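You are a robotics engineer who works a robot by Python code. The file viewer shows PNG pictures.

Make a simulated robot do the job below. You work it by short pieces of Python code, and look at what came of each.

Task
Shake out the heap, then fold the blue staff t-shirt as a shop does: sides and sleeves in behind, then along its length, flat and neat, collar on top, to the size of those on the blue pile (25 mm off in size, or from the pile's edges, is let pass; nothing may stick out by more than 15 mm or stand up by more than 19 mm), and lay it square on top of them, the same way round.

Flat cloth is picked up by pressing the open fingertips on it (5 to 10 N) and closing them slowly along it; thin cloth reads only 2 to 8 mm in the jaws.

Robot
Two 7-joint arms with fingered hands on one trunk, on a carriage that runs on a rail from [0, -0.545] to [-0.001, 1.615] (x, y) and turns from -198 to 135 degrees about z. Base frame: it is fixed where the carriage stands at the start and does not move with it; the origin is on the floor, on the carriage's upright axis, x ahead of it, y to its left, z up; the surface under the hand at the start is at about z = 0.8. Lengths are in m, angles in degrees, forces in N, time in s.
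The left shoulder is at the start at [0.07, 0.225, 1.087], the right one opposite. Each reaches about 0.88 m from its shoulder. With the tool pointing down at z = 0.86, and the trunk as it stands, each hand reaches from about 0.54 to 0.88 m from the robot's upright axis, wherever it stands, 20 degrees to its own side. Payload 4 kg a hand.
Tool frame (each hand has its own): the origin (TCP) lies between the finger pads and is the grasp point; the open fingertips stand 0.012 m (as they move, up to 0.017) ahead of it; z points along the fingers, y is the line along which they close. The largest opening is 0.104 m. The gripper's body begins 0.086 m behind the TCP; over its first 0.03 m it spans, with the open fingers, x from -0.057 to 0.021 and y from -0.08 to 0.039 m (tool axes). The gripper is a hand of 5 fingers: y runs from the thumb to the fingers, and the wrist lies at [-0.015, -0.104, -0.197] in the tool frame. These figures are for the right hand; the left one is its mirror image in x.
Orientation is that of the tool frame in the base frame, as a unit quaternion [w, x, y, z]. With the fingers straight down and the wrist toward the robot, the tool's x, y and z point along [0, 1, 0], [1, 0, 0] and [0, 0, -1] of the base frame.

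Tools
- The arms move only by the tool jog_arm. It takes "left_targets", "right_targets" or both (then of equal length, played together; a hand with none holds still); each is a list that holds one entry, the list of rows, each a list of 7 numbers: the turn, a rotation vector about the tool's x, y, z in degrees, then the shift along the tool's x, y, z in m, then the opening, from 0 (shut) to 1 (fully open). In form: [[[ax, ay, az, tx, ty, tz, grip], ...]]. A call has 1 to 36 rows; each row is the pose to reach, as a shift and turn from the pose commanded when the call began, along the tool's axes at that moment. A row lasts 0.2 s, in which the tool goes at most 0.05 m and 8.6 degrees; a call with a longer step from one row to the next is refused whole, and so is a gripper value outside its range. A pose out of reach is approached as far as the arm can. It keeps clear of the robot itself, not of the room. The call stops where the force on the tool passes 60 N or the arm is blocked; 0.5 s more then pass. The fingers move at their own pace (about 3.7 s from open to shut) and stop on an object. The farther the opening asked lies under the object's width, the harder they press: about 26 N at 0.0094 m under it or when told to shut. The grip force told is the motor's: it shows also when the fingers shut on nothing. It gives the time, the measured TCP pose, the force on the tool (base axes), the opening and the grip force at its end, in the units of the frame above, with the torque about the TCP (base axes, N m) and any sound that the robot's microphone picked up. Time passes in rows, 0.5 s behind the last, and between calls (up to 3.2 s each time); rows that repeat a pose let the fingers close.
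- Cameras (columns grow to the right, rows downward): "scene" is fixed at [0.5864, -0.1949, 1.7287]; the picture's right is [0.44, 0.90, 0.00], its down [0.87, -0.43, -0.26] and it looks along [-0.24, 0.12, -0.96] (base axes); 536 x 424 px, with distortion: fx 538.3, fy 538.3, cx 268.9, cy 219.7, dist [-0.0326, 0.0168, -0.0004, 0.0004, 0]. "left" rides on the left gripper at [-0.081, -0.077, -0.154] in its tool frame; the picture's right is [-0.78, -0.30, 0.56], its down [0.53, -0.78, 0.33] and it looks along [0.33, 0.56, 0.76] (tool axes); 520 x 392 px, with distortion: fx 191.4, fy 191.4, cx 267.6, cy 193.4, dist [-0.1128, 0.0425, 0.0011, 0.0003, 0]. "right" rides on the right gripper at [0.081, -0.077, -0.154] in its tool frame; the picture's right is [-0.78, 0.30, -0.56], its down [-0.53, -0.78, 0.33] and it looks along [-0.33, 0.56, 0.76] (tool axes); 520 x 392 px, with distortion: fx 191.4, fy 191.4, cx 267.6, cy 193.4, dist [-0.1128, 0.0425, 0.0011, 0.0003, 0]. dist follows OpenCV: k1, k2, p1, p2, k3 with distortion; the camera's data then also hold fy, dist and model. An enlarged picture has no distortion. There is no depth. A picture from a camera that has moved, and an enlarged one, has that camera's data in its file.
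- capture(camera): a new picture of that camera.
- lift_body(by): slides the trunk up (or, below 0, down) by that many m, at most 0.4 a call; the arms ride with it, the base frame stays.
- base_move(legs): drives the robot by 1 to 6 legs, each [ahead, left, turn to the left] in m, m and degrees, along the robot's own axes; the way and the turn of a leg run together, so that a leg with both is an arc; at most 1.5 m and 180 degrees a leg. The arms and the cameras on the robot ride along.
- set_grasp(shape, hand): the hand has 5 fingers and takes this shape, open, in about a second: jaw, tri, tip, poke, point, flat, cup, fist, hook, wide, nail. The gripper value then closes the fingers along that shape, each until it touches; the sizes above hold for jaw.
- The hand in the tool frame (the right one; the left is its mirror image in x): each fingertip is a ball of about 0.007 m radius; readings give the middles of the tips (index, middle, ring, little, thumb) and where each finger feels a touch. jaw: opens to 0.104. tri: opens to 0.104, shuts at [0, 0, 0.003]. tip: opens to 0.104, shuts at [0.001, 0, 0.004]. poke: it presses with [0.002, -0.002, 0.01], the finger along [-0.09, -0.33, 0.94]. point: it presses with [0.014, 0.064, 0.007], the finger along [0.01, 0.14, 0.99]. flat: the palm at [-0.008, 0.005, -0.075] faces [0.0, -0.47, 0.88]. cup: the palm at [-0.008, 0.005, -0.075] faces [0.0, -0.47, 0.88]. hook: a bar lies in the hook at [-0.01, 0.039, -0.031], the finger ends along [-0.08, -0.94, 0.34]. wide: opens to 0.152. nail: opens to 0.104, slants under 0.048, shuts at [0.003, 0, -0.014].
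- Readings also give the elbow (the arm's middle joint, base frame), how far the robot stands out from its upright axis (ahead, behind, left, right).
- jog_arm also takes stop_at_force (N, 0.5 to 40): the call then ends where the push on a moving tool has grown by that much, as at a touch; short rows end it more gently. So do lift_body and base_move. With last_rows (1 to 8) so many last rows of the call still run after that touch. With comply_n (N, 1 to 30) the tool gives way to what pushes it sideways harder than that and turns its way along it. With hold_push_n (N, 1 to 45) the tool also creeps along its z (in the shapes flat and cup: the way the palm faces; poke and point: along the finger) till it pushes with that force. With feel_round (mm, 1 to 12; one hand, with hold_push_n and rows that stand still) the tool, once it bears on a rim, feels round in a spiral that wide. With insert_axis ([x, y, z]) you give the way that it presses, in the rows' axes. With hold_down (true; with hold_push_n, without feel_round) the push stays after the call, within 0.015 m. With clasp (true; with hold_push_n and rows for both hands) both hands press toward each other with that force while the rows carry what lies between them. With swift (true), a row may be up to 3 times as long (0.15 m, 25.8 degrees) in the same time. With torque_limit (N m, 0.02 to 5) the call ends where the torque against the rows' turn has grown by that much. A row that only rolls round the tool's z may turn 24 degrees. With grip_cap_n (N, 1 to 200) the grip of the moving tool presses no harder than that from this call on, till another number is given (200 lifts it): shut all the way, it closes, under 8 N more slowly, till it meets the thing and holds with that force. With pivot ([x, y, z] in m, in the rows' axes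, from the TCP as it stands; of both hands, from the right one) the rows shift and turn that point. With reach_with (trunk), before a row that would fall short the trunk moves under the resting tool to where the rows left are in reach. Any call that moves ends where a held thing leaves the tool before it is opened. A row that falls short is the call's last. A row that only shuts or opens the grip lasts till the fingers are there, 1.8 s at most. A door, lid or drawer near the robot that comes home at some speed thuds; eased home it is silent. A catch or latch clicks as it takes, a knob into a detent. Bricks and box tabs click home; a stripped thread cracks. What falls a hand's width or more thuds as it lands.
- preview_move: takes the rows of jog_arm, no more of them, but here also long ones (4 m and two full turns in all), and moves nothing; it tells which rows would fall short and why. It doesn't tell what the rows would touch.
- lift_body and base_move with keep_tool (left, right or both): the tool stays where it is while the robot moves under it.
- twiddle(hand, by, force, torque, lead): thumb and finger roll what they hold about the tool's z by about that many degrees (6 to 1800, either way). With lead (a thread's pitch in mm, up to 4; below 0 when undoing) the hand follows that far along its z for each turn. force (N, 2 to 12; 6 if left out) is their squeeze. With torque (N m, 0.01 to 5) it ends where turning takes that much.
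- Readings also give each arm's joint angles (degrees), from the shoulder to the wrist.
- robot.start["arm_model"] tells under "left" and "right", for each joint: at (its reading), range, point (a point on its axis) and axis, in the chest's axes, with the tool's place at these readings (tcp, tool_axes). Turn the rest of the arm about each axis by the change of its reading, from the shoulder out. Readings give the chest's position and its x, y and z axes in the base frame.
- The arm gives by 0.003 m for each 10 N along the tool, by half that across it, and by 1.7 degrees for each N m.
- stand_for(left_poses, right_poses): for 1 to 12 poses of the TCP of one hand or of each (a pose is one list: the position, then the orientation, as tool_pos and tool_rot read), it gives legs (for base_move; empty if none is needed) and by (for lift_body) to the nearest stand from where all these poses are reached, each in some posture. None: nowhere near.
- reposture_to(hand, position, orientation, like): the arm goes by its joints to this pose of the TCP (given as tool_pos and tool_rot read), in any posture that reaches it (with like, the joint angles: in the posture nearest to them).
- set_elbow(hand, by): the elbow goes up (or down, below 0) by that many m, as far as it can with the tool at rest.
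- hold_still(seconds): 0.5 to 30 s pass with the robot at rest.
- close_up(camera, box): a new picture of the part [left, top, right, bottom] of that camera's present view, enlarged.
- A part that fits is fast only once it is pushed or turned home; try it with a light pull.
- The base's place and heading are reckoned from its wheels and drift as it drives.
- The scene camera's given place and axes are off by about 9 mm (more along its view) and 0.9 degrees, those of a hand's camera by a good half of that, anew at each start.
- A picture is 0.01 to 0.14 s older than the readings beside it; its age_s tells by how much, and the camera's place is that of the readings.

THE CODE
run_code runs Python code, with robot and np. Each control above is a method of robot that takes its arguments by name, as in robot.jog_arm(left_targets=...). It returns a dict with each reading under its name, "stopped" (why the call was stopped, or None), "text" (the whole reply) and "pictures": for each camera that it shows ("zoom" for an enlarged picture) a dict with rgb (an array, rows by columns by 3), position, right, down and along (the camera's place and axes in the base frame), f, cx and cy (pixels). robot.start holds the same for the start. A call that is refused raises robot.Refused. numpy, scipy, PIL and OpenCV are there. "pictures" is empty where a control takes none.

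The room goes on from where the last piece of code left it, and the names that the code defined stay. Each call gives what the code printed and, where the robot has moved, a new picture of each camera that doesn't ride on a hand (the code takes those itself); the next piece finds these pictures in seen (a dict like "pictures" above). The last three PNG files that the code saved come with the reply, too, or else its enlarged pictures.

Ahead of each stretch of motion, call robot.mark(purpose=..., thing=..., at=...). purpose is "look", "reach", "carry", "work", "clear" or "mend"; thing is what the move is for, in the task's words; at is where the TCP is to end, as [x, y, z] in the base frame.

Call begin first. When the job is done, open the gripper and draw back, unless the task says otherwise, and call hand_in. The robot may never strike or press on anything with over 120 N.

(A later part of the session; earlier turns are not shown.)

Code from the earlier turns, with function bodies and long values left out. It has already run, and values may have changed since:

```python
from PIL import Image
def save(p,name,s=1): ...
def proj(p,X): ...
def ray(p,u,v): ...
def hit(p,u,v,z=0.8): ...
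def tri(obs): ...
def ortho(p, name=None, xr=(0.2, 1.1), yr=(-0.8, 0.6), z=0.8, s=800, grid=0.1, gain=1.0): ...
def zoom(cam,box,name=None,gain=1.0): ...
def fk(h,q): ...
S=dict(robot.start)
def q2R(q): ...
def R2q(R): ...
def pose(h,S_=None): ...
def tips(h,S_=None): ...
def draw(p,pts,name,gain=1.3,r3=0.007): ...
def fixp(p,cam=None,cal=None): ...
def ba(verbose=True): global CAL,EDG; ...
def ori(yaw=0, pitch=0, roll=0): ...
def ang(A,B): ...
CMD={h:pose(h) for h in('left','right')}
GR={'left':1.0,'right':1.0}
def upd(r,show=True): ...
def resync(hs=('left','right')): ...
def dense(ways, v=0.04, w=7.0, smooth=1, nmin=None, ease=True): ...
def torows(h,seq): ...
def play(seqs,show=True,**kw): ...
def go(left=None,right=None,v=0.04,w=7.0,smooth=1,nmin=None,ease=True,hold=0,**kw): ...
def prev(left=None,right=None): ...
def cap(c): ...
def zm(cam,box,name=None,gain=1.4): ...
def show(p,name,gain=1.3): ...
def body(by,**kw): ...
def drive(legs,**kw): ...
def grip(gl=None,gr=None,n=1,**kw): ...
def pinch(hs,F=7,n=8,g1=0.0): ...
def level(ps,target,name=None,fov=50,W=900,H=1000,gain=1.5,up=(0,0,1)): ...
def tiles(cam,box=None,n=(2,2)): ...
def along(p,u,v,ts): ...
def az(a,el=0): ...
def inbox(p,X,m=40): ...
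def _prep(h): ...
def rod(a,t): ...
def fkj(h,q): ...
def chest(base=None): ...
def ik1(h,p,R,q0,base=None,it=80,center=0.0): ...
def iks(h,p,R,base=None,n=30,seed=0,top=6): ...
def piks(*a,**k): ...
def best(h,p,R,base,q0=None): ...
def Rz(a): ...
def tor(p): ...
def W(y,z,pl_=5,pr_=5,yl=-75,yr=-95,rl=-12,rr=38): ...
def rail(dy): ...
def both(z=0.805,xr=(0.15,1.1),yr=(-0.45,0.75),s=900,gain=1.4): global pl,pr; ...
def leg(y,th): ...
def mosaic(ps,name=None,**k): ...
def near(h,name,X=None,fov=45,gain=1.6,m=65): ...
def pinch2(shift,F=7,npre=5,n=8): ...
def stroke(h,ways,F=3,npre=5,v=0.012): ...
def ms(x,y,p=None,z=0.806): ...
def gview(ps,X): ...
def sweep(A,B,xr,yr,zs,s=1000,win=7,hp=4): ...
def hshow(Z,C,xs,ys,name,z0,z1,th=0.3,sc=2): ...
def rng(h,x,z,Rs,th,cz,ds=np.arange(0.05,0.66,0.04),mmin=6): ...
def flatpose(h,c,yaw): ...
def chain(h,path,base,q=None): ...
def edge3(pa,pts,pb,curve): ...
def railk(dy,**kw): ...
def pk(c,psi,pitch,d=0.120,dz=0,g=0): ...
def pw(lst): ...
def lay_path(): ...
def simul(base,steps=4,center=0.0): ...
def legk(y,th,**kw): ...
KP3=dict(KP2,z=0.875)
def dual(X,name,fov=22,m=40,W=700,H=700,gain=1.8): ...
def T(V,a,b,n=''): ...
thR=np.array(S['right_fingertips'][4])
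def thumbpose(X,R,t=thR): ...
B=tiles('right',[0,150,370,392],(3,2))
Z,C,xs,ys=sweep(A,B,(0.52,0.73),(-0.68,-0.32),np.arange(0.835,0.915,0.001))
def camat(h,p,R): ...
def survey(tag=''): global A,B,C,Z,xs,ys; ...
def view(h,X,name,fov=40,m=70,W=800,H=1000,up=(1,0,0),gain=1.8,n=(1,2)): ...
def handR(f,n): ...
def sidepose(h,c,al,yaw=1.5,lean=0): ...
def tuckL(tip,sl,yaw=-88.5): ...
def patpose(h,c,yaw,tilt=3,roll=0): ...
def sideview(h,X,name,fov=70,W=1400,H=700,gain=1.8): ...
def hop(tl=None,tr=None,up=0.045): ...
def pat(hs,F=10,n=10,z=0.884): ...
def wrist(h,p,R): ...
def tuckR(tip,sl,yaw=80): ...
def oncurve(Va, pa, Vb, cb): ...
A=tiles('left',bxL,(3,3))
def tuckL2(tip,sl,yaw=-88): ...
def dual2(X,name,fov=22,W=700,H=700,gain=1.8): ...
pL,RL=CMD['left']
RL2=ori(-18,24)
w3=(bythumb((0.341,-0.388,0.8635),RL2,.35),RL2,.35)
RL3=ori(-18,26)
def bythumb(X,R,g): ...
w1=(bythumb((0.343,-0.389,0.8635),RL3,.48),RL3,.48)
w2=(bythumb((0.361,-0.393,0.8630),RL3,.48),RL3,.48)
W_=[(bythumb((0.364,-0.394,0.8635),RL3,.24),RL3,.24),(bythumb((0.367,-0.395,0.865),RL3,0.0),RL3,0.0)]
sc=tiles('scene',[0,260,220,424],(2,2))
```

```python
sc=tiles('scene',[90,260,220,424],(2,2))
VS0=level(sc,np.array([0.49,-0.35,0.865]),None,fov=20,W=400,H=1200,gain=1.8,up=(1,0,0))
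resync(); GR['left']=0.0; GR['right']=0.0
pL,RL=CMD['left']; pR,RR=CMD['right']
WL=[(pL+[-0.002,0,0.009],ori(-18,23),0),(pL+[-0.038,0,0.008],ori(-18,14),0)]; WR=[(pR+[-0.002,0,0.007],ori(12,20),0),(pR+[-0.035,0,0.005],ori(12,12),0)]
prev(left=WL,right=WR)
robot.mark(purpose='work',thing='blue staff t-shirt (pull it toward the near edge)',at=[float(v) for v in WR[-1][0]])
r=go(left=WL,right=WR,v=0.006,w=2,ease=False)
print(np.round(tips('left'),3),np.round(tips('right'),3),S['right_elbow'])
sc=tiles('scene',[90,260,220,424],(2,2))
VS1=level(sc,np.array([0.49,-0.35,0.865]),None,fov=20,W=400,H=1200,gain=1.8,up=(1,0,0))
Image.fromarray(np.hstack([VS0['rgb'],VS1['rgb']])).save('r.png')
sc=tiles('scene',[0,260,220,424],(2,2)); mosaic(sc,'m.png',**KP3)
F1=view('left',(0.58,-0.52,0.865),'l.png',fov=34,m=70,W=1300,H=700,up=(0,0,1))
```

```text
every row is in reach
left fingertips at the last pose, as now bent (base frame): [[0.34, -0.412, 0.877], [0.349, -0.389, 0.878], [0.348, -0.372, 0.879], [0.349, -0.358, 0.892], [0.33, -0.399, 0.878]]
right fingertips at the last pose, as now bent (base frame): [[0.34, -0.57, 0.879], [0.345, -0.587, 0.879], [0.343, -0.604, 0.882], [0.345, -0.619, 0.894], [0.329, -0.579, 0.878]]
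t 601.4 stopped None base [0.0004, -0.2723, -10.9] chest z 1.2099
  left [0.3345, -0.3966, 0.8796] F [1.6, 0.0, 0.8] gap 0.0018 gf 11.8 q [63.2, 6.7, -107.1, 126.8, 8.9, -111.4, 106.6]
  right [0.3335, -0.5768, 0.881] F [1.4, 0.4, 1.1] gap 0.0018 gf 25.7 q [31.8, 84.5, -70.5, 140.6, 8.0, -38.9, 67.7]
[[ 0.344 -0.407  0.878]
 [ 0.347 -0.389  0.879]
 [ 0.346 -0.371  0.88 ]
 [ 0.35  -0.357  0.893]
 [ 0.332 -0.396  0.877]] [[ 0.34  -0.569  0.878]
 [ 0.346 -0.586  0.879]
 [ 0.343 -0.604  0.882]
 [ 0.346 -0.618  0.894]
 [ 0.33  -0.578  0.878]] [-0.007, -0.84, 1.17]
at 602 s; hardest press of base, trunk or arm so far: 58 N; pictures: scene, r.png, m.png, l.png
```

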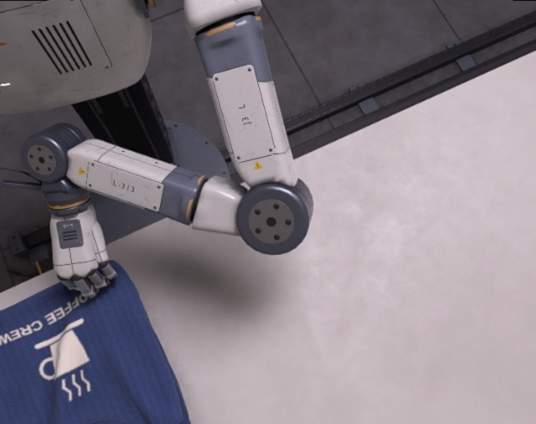

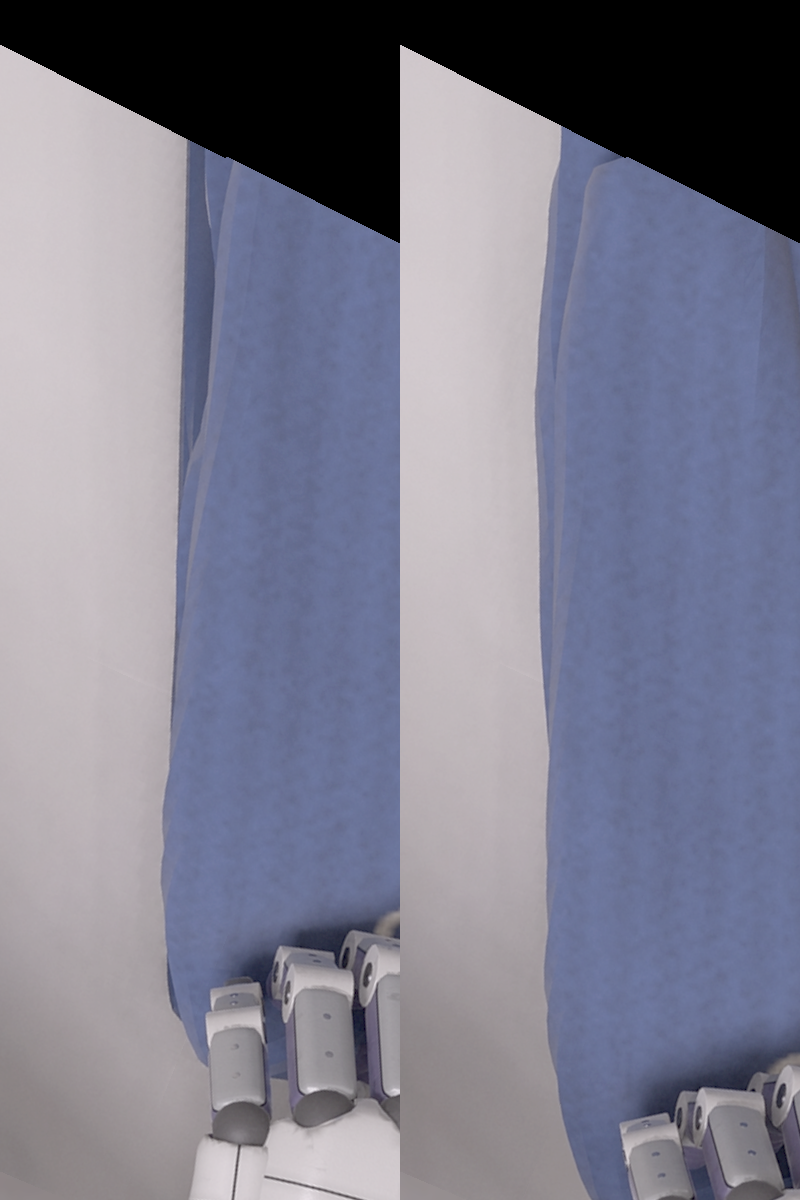

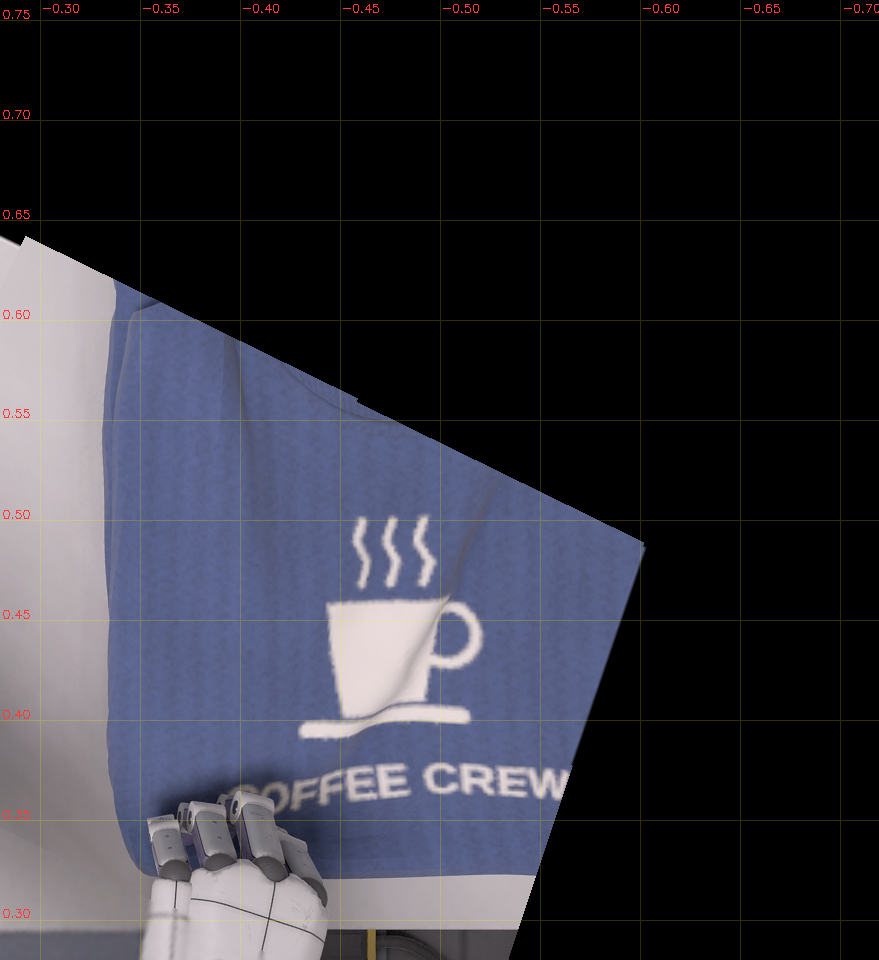

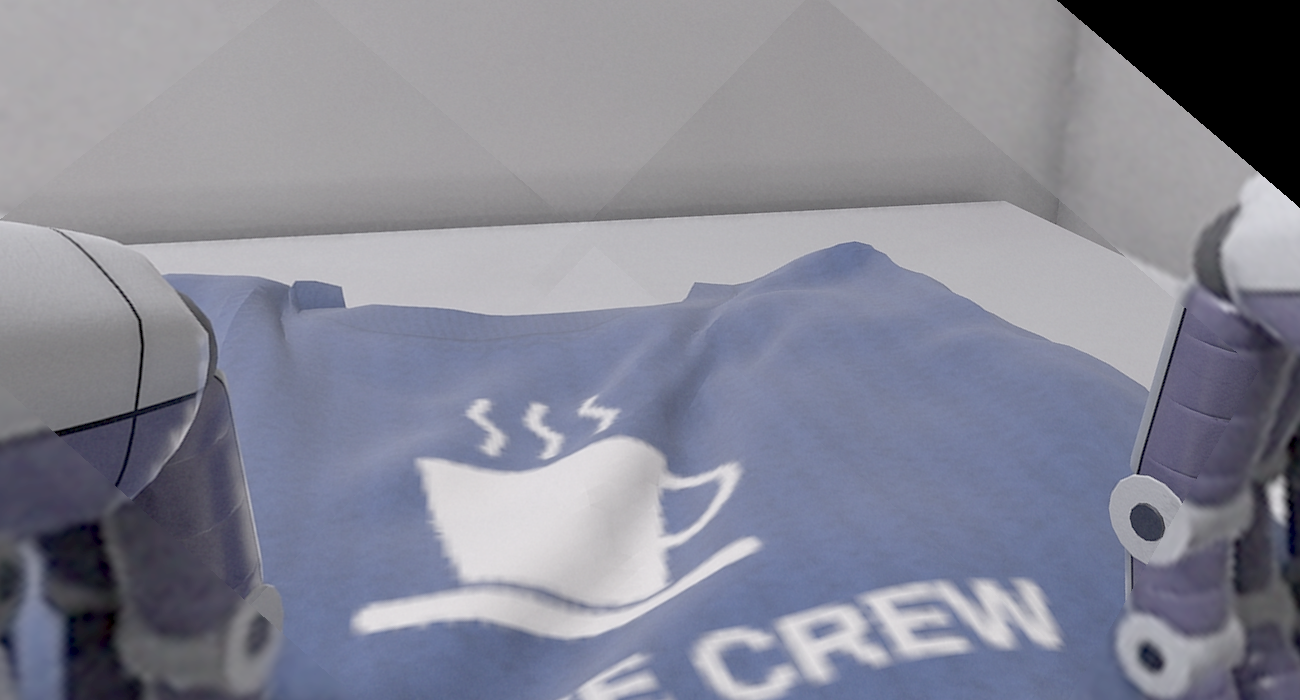

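```python
VLr=view('right',(0.335,-0.42,0.845),'r.png',fov=45,m=90,W=1200,H=900,up=(0,0,1))
VRl=view('left',(0.335,-0.55,0.845),'l.png',fov=45,m=90,W=1200,H=900,up=(0,0,1))
print(VLr['position'],VRl['position'])
```

```text
[ 0.21926538 -0.52508558  1.01120663] [ 0.20463547 -0.44376134  1.01094663]
at 602 s; hardest press of base, trunk or arm so far: 58 N; pictures: r.png, l.png
```

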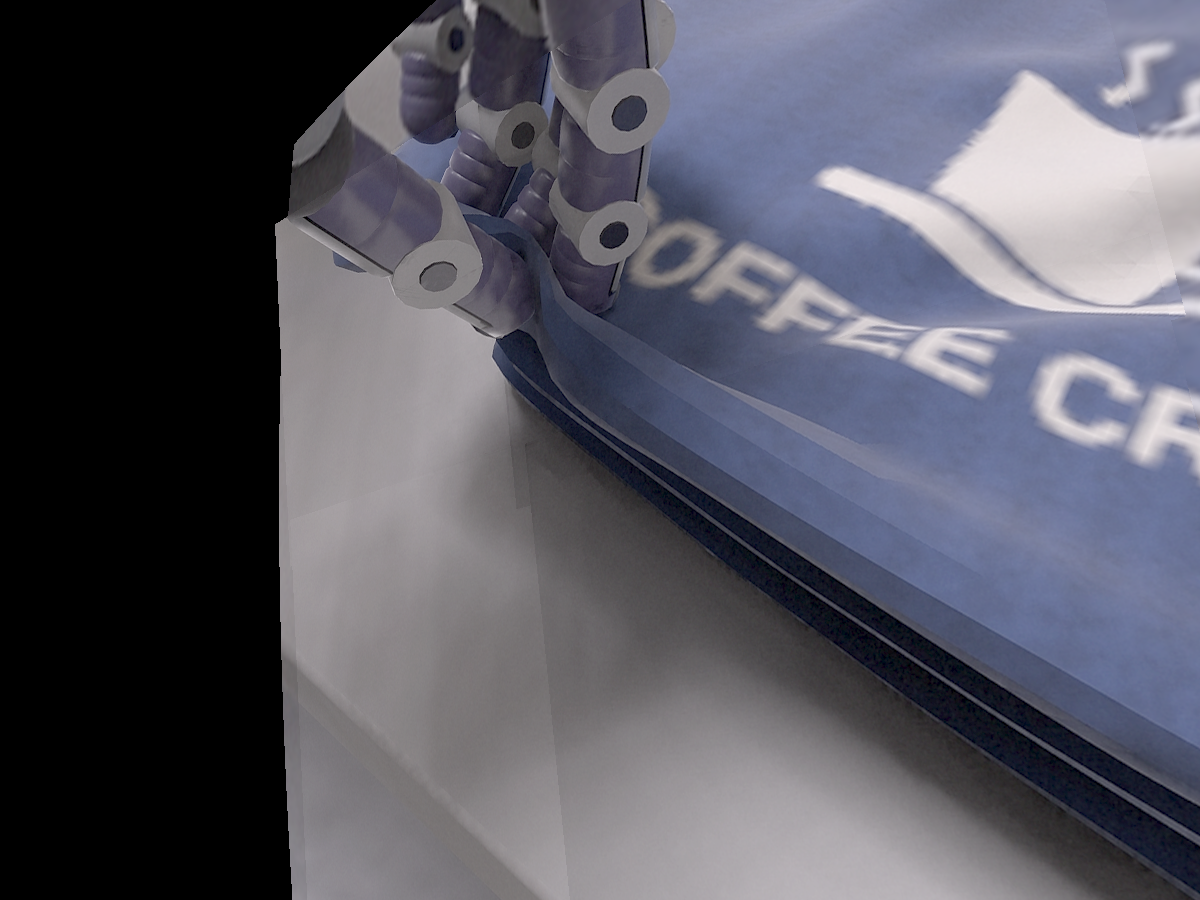

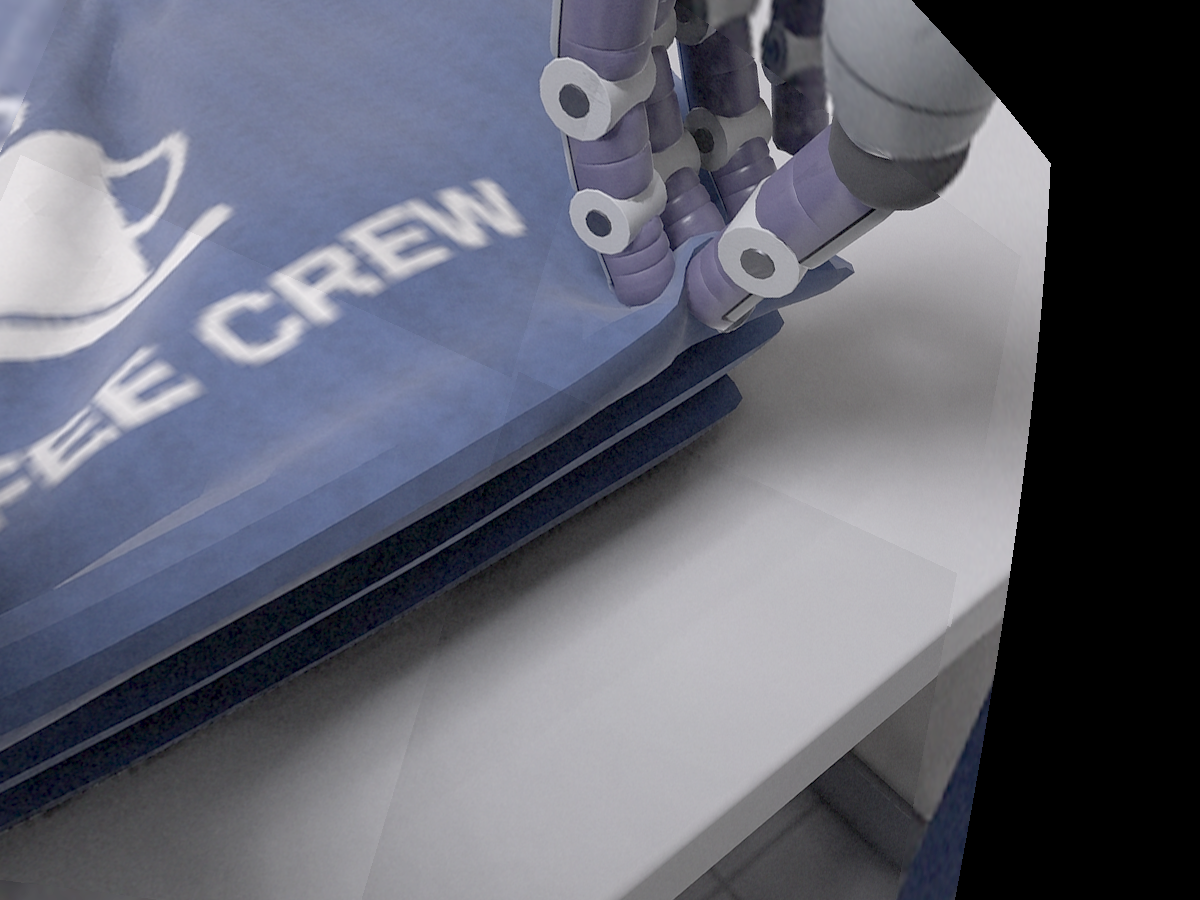

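```python
for z in(0.822,0.828): print('mid right corner',hit(VRl,783,320,z), 'mid edge',hit(VRl,300,615,z),hit(VLr,900,640,z),'mid left',hit(VLr,494,355,z))
for z in(0.806,0.812): print('bottom right',hit(VRl,742,402,z),hit(VRl,300,680,z),hit(VLr,900,705,z))
print(hit(VRl,300,555,0.86),hit(VLr,900,600,0.86))
print(hit(VRl,1000,585,0.801),hit(VRl,700,835,0.801))
```

```text
mid right corner [ 0.36092141 -0.63764587  0.822     ] mid edge [ 0.35465964 -0.4829757   0.822     ] [ 0.35277292 -0.48705993  0.822     ] mid left [ 0.35760621 -0.36217415  0.822     ]
mid right corner [ 0.35595855 -0.63148906  0.828     ] mid edge [ 0.34989562 -0.48173045  0.828     ] [ 0.34853922 -0.48826577  0.828     ] mid left [ 0.35321923 -0.3673403   0.828     ]
bottom right [ 0.35531018 -0.61805696  0.806     ] [ 0.35141358 -0.47779496  0.806     ] [ 0.34994214 -0.49250625  0.806     ]
bottom right [ 0.35089904 -0.6129543   0.812     ] [ 0.34711652 -0.4767986   0.812     ] [ 0.34612131 -0.49345883  0.812     ]
[ 0.33648301 -0.4814827   0.86      ] [ 0.33287757 -0.49045322  0.86      ]
[ 0.27140862 -0.62426913  0.801     ] [ 0.27076127 -0.52376379  0.801     ]
at 602 s; hardest press of base, trunk or arm so far: 58 N; pictures: none, as the robot has not moved
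```

```python
resync(); GR['left']=0.0; GR['right']=0.0
pL,RL=CMD['left']; pR,RR=CMD['right']
robot.mark(purpose='clear',thing='blue staff t-shirt (the fold)',at=[0.335,-0.577,0.92])
r=go(left=[(pL+[0,0,0.003],RL,.36),(pL+[0.002,0,0.04],ori(-18,8),.36)],right=[(pR+[0,0,0.003],RR,.36),(pR+[0.002,0,0.04],ori(12,6),.36)],v=0.015,w=3,ease=False,smooth=0)
robot.mark(purpose='reach',thing='blue staff t-shirt (collar tips)',at=[0.52,-0.37,1.03])
r=go(left=[((0.40,-0.375,0.99),ori(-12,-4),.32),((0.52,-0.36,1.03),ori(-6,-14),.32)],right=[((0.40,-0.595,0.99),ori(8,-4),.32),((0.52,-0.605,1.03),ori(5,-14),.32)],v=0.032,w=5)
print(S['left_elbow'],S['right_elbow'])
survey()
```

```text
t 604.9 stopped None base [0.0004, -0.2723, -10.9] chest z 1.2093
  left [0.336, -0.3969, 0.9193] F [0.3, 0.4, 0.1] gap 0.0372 gf 0.0 q [65.4, 7.8, -96.8, 129.5, 20.9, -112.2, 102.5]
  right [0.3354, -0.5774, 0.9214] F [0.3, 0.5, -0.1] gap 0.0377 gf 0.1 q [40.1, 85.1, -65.6, 143.5, 32.9, -46.8, 53.6]
t 608.0 stopped None base [0.0004, -0.2723, -10.9] chest z 1.2062
  left [0.5207, -0.3597, 1.0284] F [0.2, 0.2, 0.6] gap 0.0338 gf 0.1 q [86.9, 20.9, -79.7, 100.0, 66.3, -96.2, 80.5]
  right [0.52, -0.6063, 1.0292] F [0.3, 0.4, 0.0] gap 0.0348 gf 0.1 q [73.0, 48.1, -59.6, 98.7, 69.7, -88.6, 28.5]
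[0.4499, -0.023, 1.192] [0.208, -0.784, 1.146]
at 608 s; hardest press of base, trunk or arm so far: 58 N; pictures: scene, h.png, l.png, r.png
```

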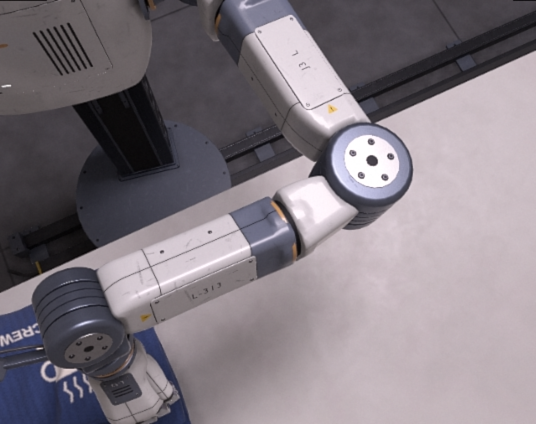

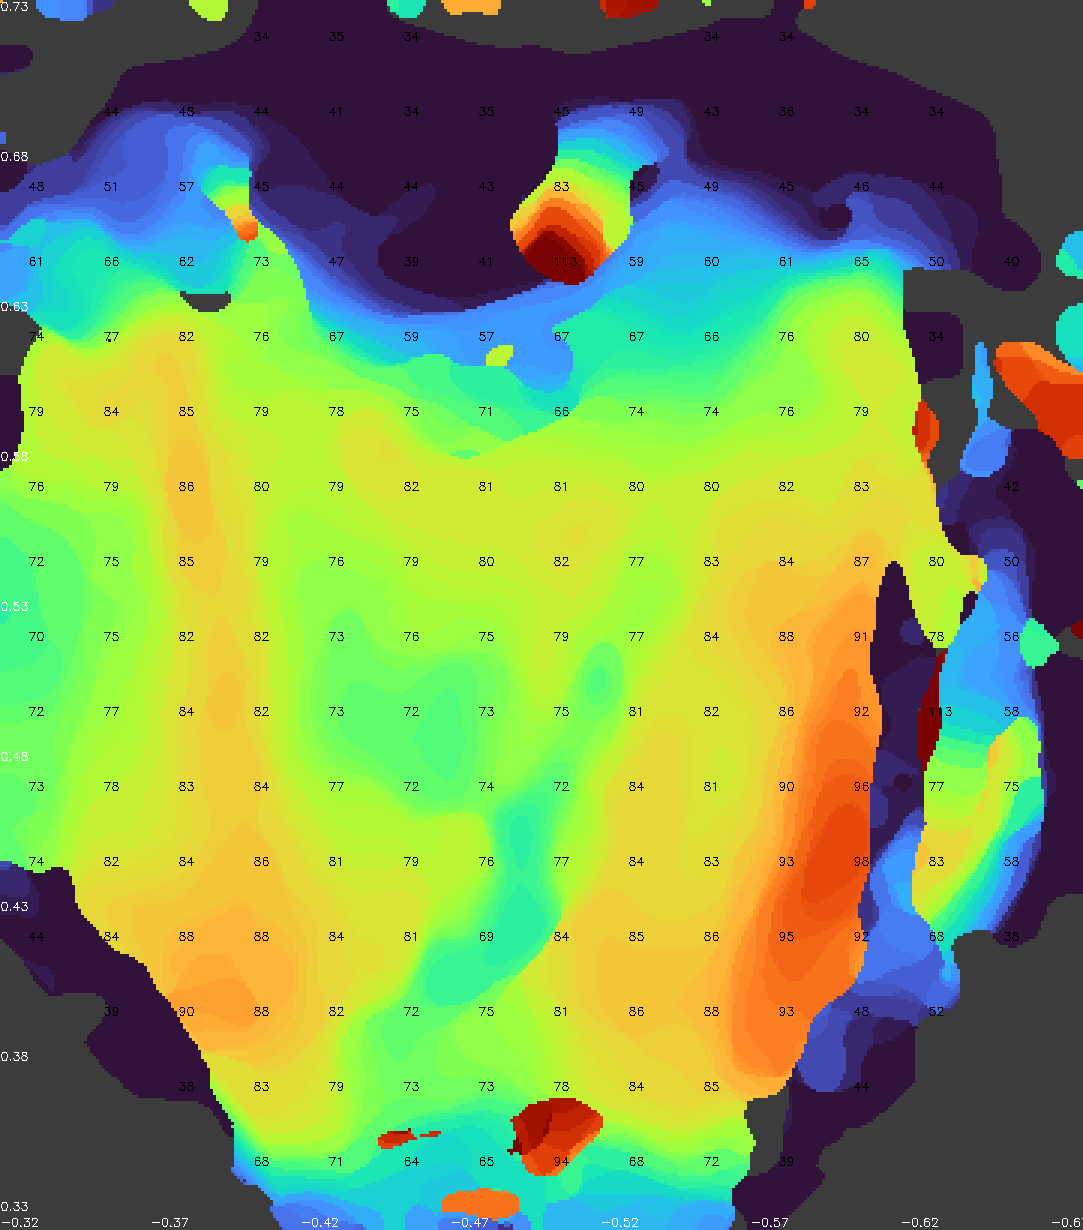

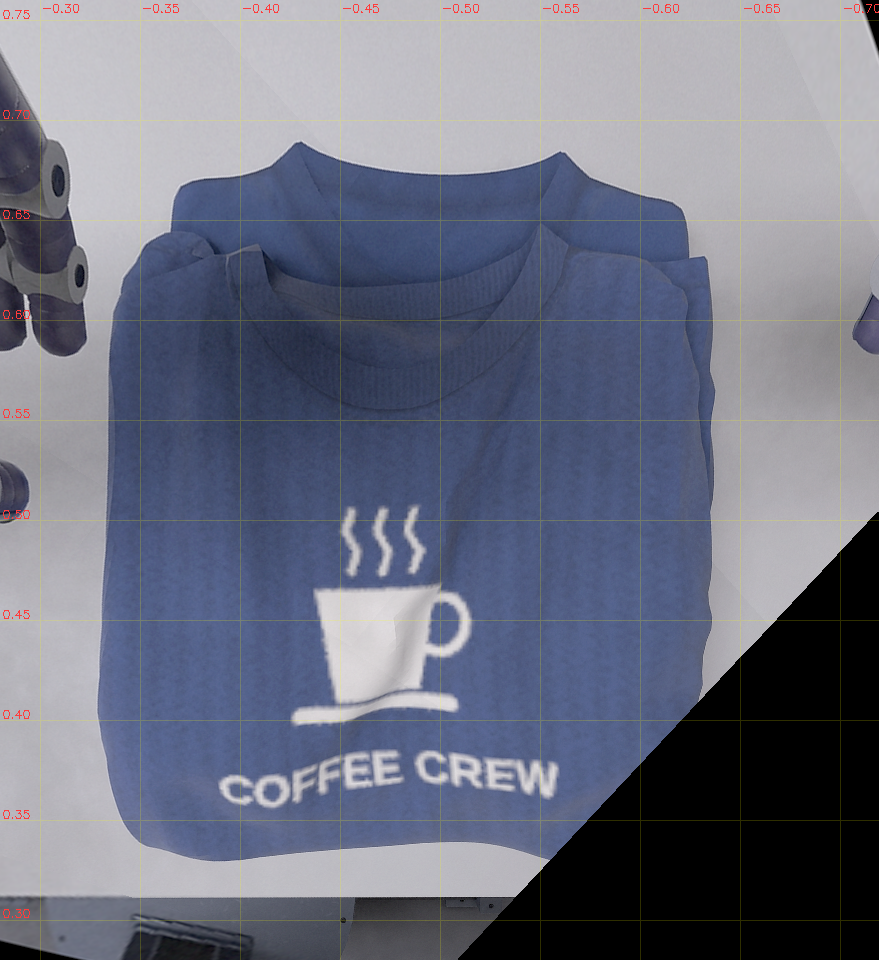

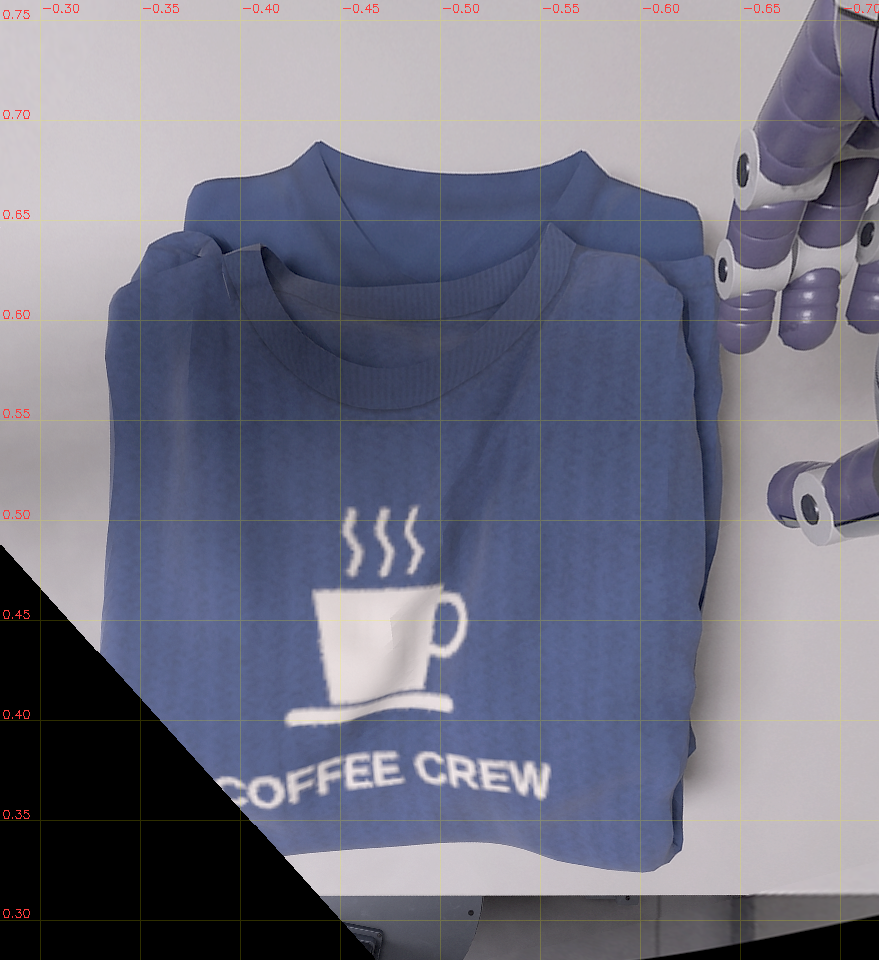

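```python
def m2(px):  # mosaic pixel -> point on the KP3 plane
    return np.array([0.76-px[1]/2000,-0.28-px[0]/2000,0.875])
def T2(a,b,n=''):
    oa,ob=A[0]['position'],B[0]['position']; da=m2(a)-oa; db=m2(b)-ob; da/=np.linalg.norm(da); db/=np.linalg.norm(db)
    M=np.zeros((3,3)); v=np.zeros(3)
    for o,d in((oa,da),(ob,db)): K_=np.eye(3)-np.outer(d,d); M+=K_; v+=K_@o
    X=np.linalg.solve(M,v); print(n,np.round(X,4)); return X
print(A[0]['position'],B[0]['position'])
T2((300,142),(321,142),'pile L tip');T2((563,152),(584,151),'pile R tip');T2((178,186),(195,186),'pile L sh');T2((682,207),(698,206),'pile R sh')
T2((541,224),(550,223),'R tip');T2((260,244),(262,244),'L tip');T2((568,246),(576,245),'R seam');T2((707,257),(711,256),'hem corner');T2((170,232),(180,231),'L hem lip');T2((686,291),(681,292),'R sh');T2((122,293),(113,296),'L sh');T2((714,392),(722,388),'R hem')
VL=dual((0.63,-0.375,0.87),'l.png',fov=20,m=45)
VR=dual((0.635,-0.59,0.868),'r.png',fov=20,m=45)
```

```text
[ 0.47858594 -0.43917003  1.19666134] [ 0.47990698 -0.53498849  1.19053156]
pile L tip [ 0.7146 -0.4289  0.8362]
pile R tip [ 0.7096 -0.5766  0.8356]
pile L sh [ 0.6849 -0.3624  0.8446]
pile R sh [ 0.6731 -0.6377  0.8457]
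R tip [ 0.6566 -0.556   0.8593]
L tip [ 0.6397 -0.4097  0.8717]
R seam [ 0.6441 -0.5694  0.8611]
hem corner [ 0.6349 -0.6376  0.8684]
L hem lip [ 0.6533 -0.361   0.8576]
R sh [ 0.6108 -0.6183  0.883 ]
L sh [ 0.6066 -0.3456  0.8897]
R hem [ 0.5686 -0.6453  0.8618]
at 608 s; hardest press of base, trunk or arm so far: 58 N; pictures: l.png, r.png
```

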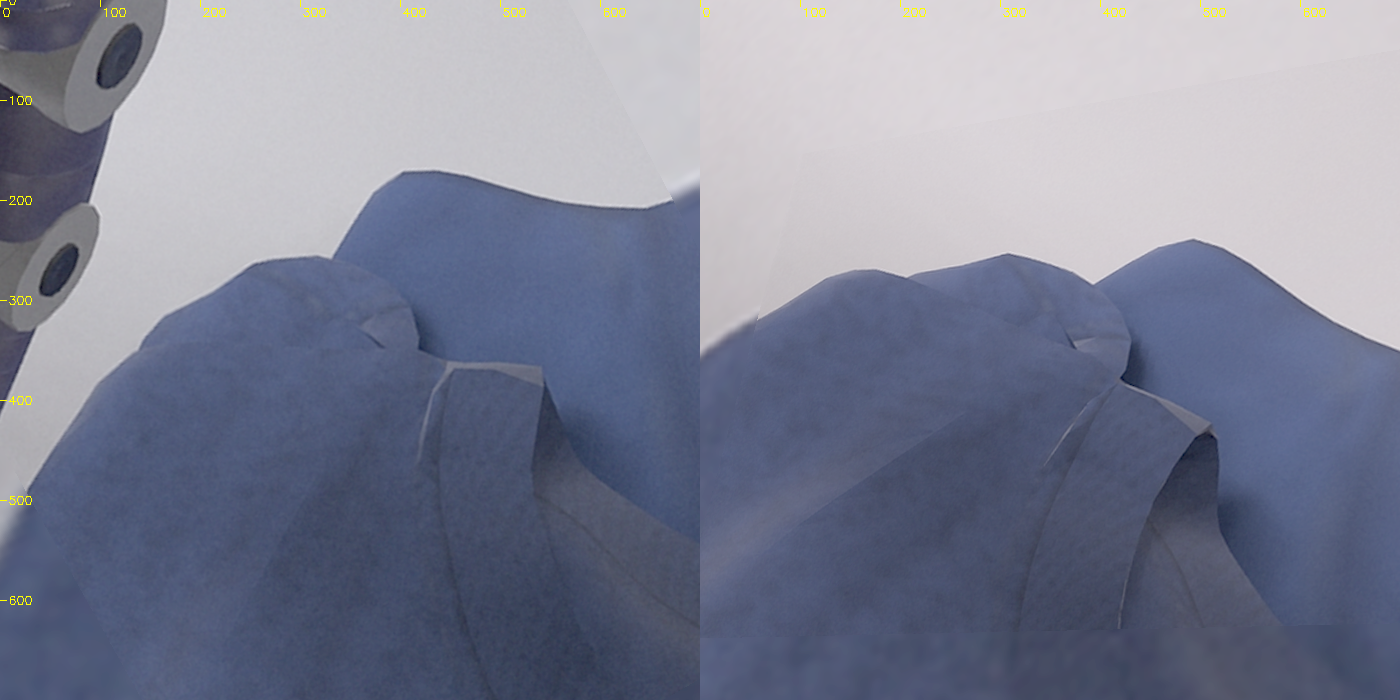

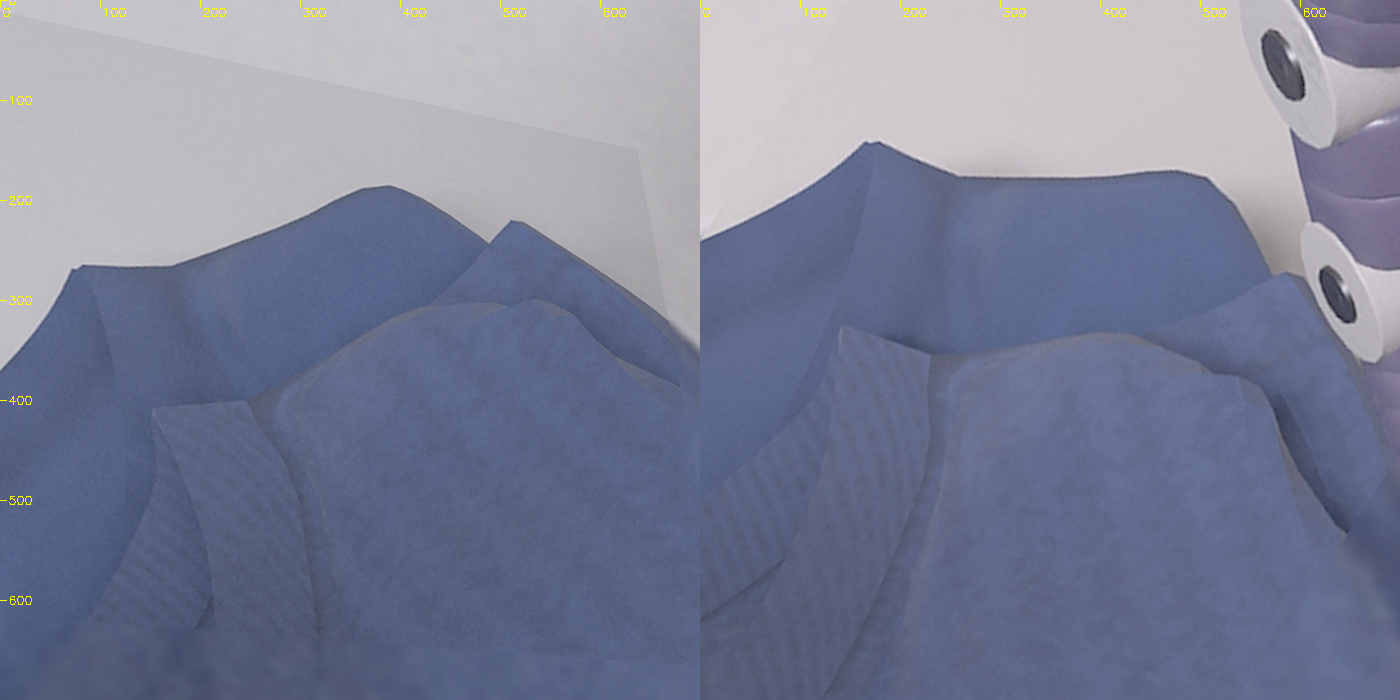

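```python
print(pose('left'),pose('right'),GR)
```

```text
(array([ 0.5207, -0.3597,  1.0284]), array([[ 0.11038921,  0.96219049, -0.24900541],
       [ 0.99387327, -0.10825086,  0.02230849],
       [-0.00549003, -0.24994244, -0.96824513]])) (array([ 0.52  , -0.6063,  1.0292]), array([[-0.08358369,  0.9672969 , -0.23947958],
       [ 0.99649603,  0.08187468, -0.01709412],
       [ 0.00307222, -0.24006924, -0.97075091]])) {'left': np.float64(0.32), 'right': np.float64(0.32)}
at 608 s; hardest press of base, trunk or arm so far: 58 N; pictures: none, as the robot has not moved
```

```python
print(KP3); print(thR)
survey()
im=np.hstack([np.array(Image.open('l.png')),np.array(Image.open('r.png'))]); Image.fromarray(im).save('lr.png')
mosaic(tiles('scene',[0,260,220,424],(2,2)),'s.png',**KP3)
for f in ['l.png','r.png']: pass
print(im.shape)
```

```text
{'xr': (0.28, 0.76), 'yr': (-0.72, -0.28), 'z': 0.875, 's': 2000}
[ 0.0003 -0.0253  0.0035]
(960, 1758, 3)
at 608 s; hardest press of base, trunk or arm so far: 58 N; pictures: r.png, lr.png, s.png
```

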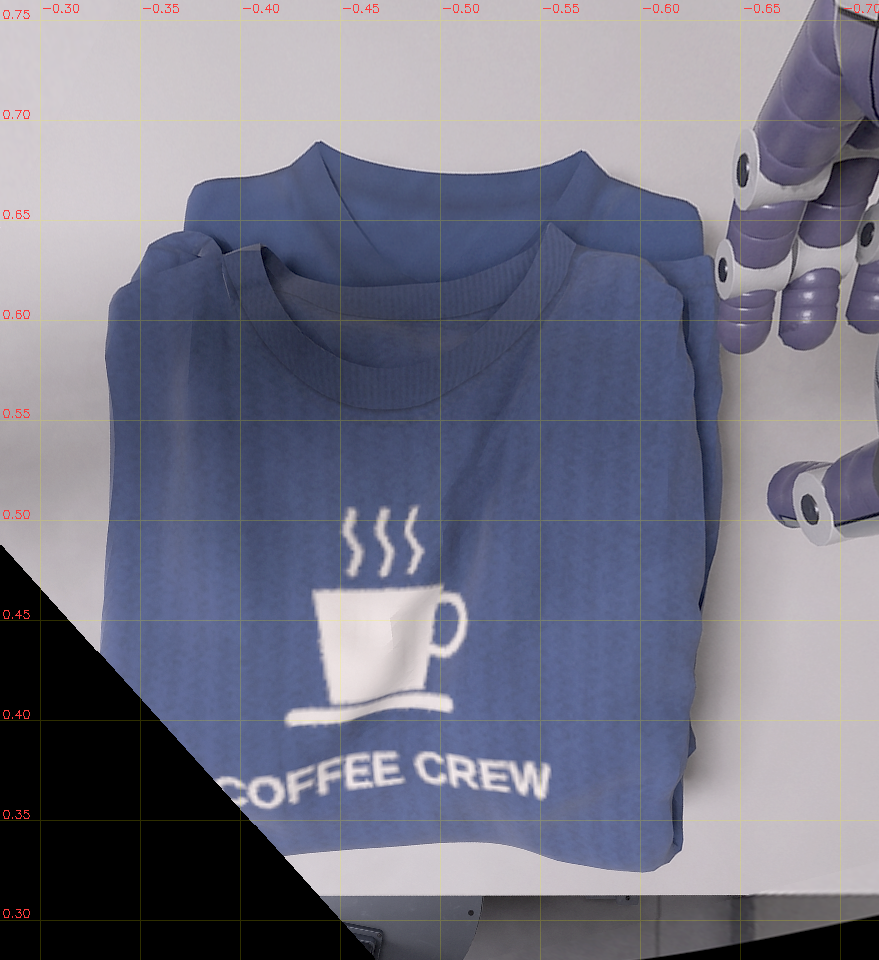

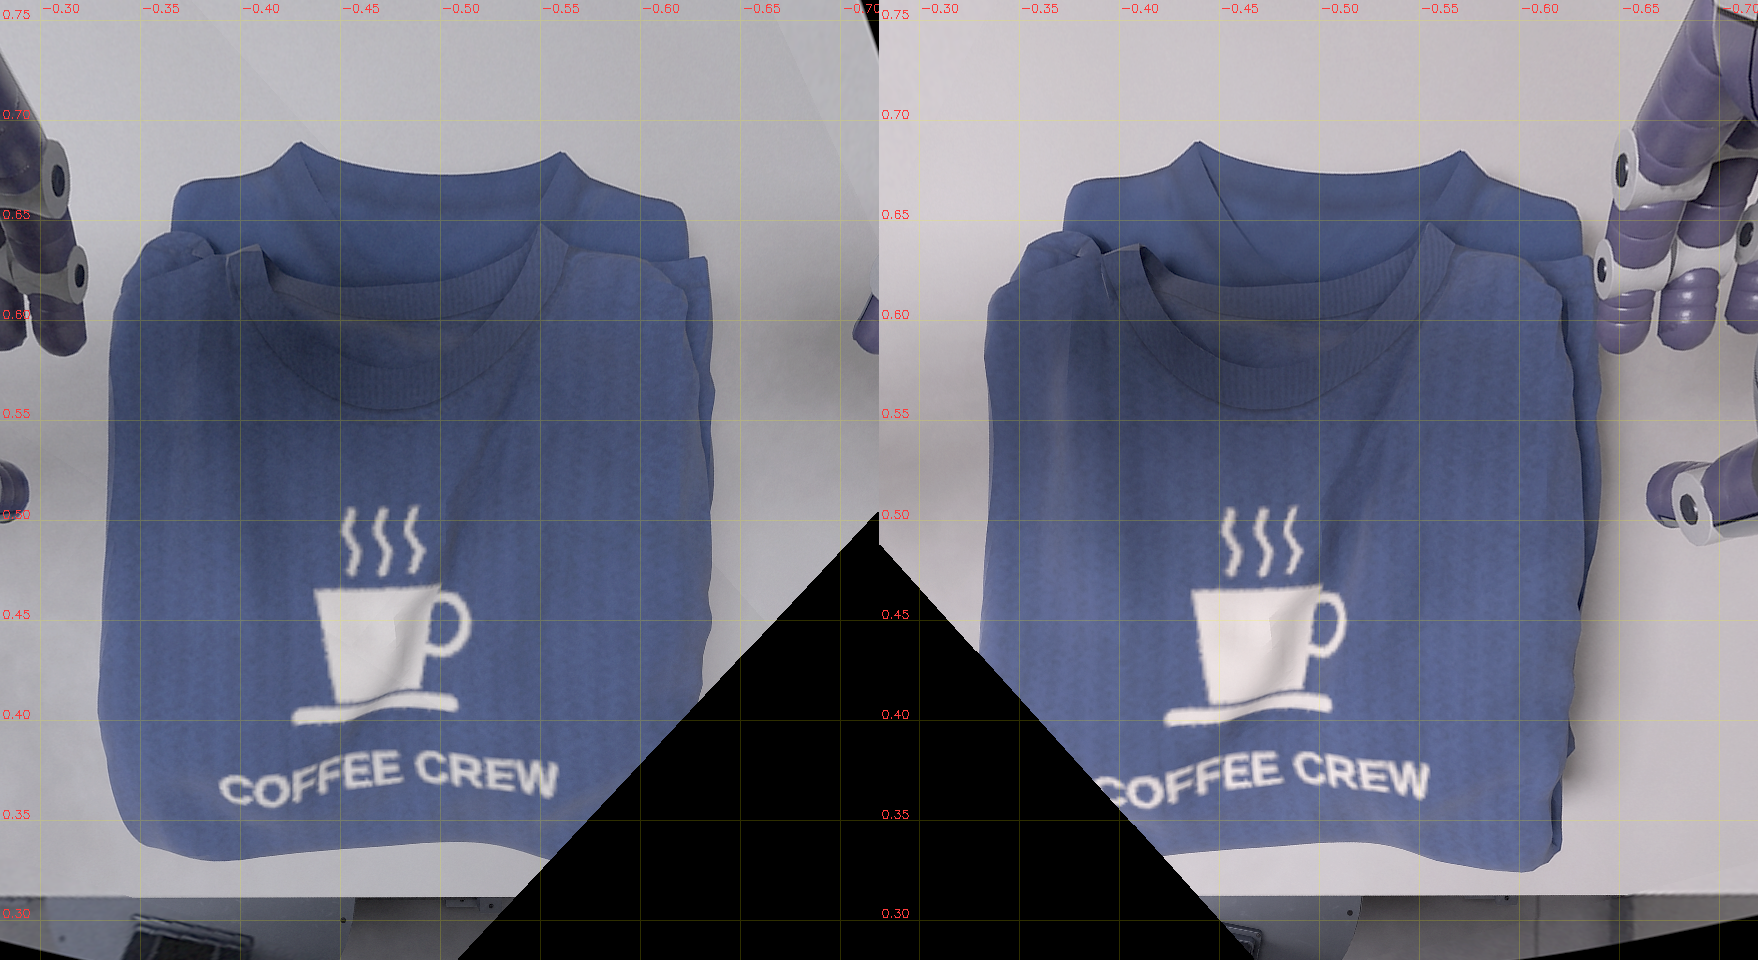

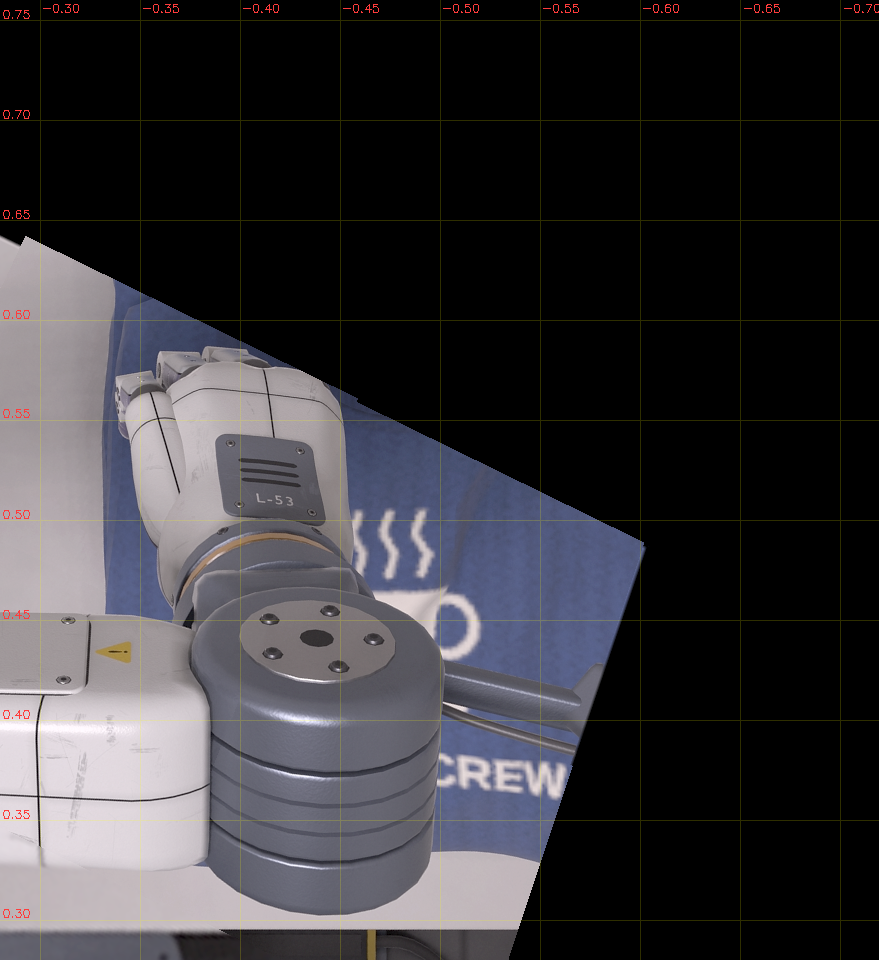

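```python
VL=dual([0.635,-0.39,0.868],'a.png',fov=22,m=45)
VR=dual([0.64,-0.585,0.862],'b.png',fov=22,m=45)
hshow(Z,C,xs,ys,'h.png',0.845,0.91,sc=3)
```

```text
at 608 s; hardest press of base, trunk or arm so far: 58 N; pictures: a.png, b.png, h.png
```

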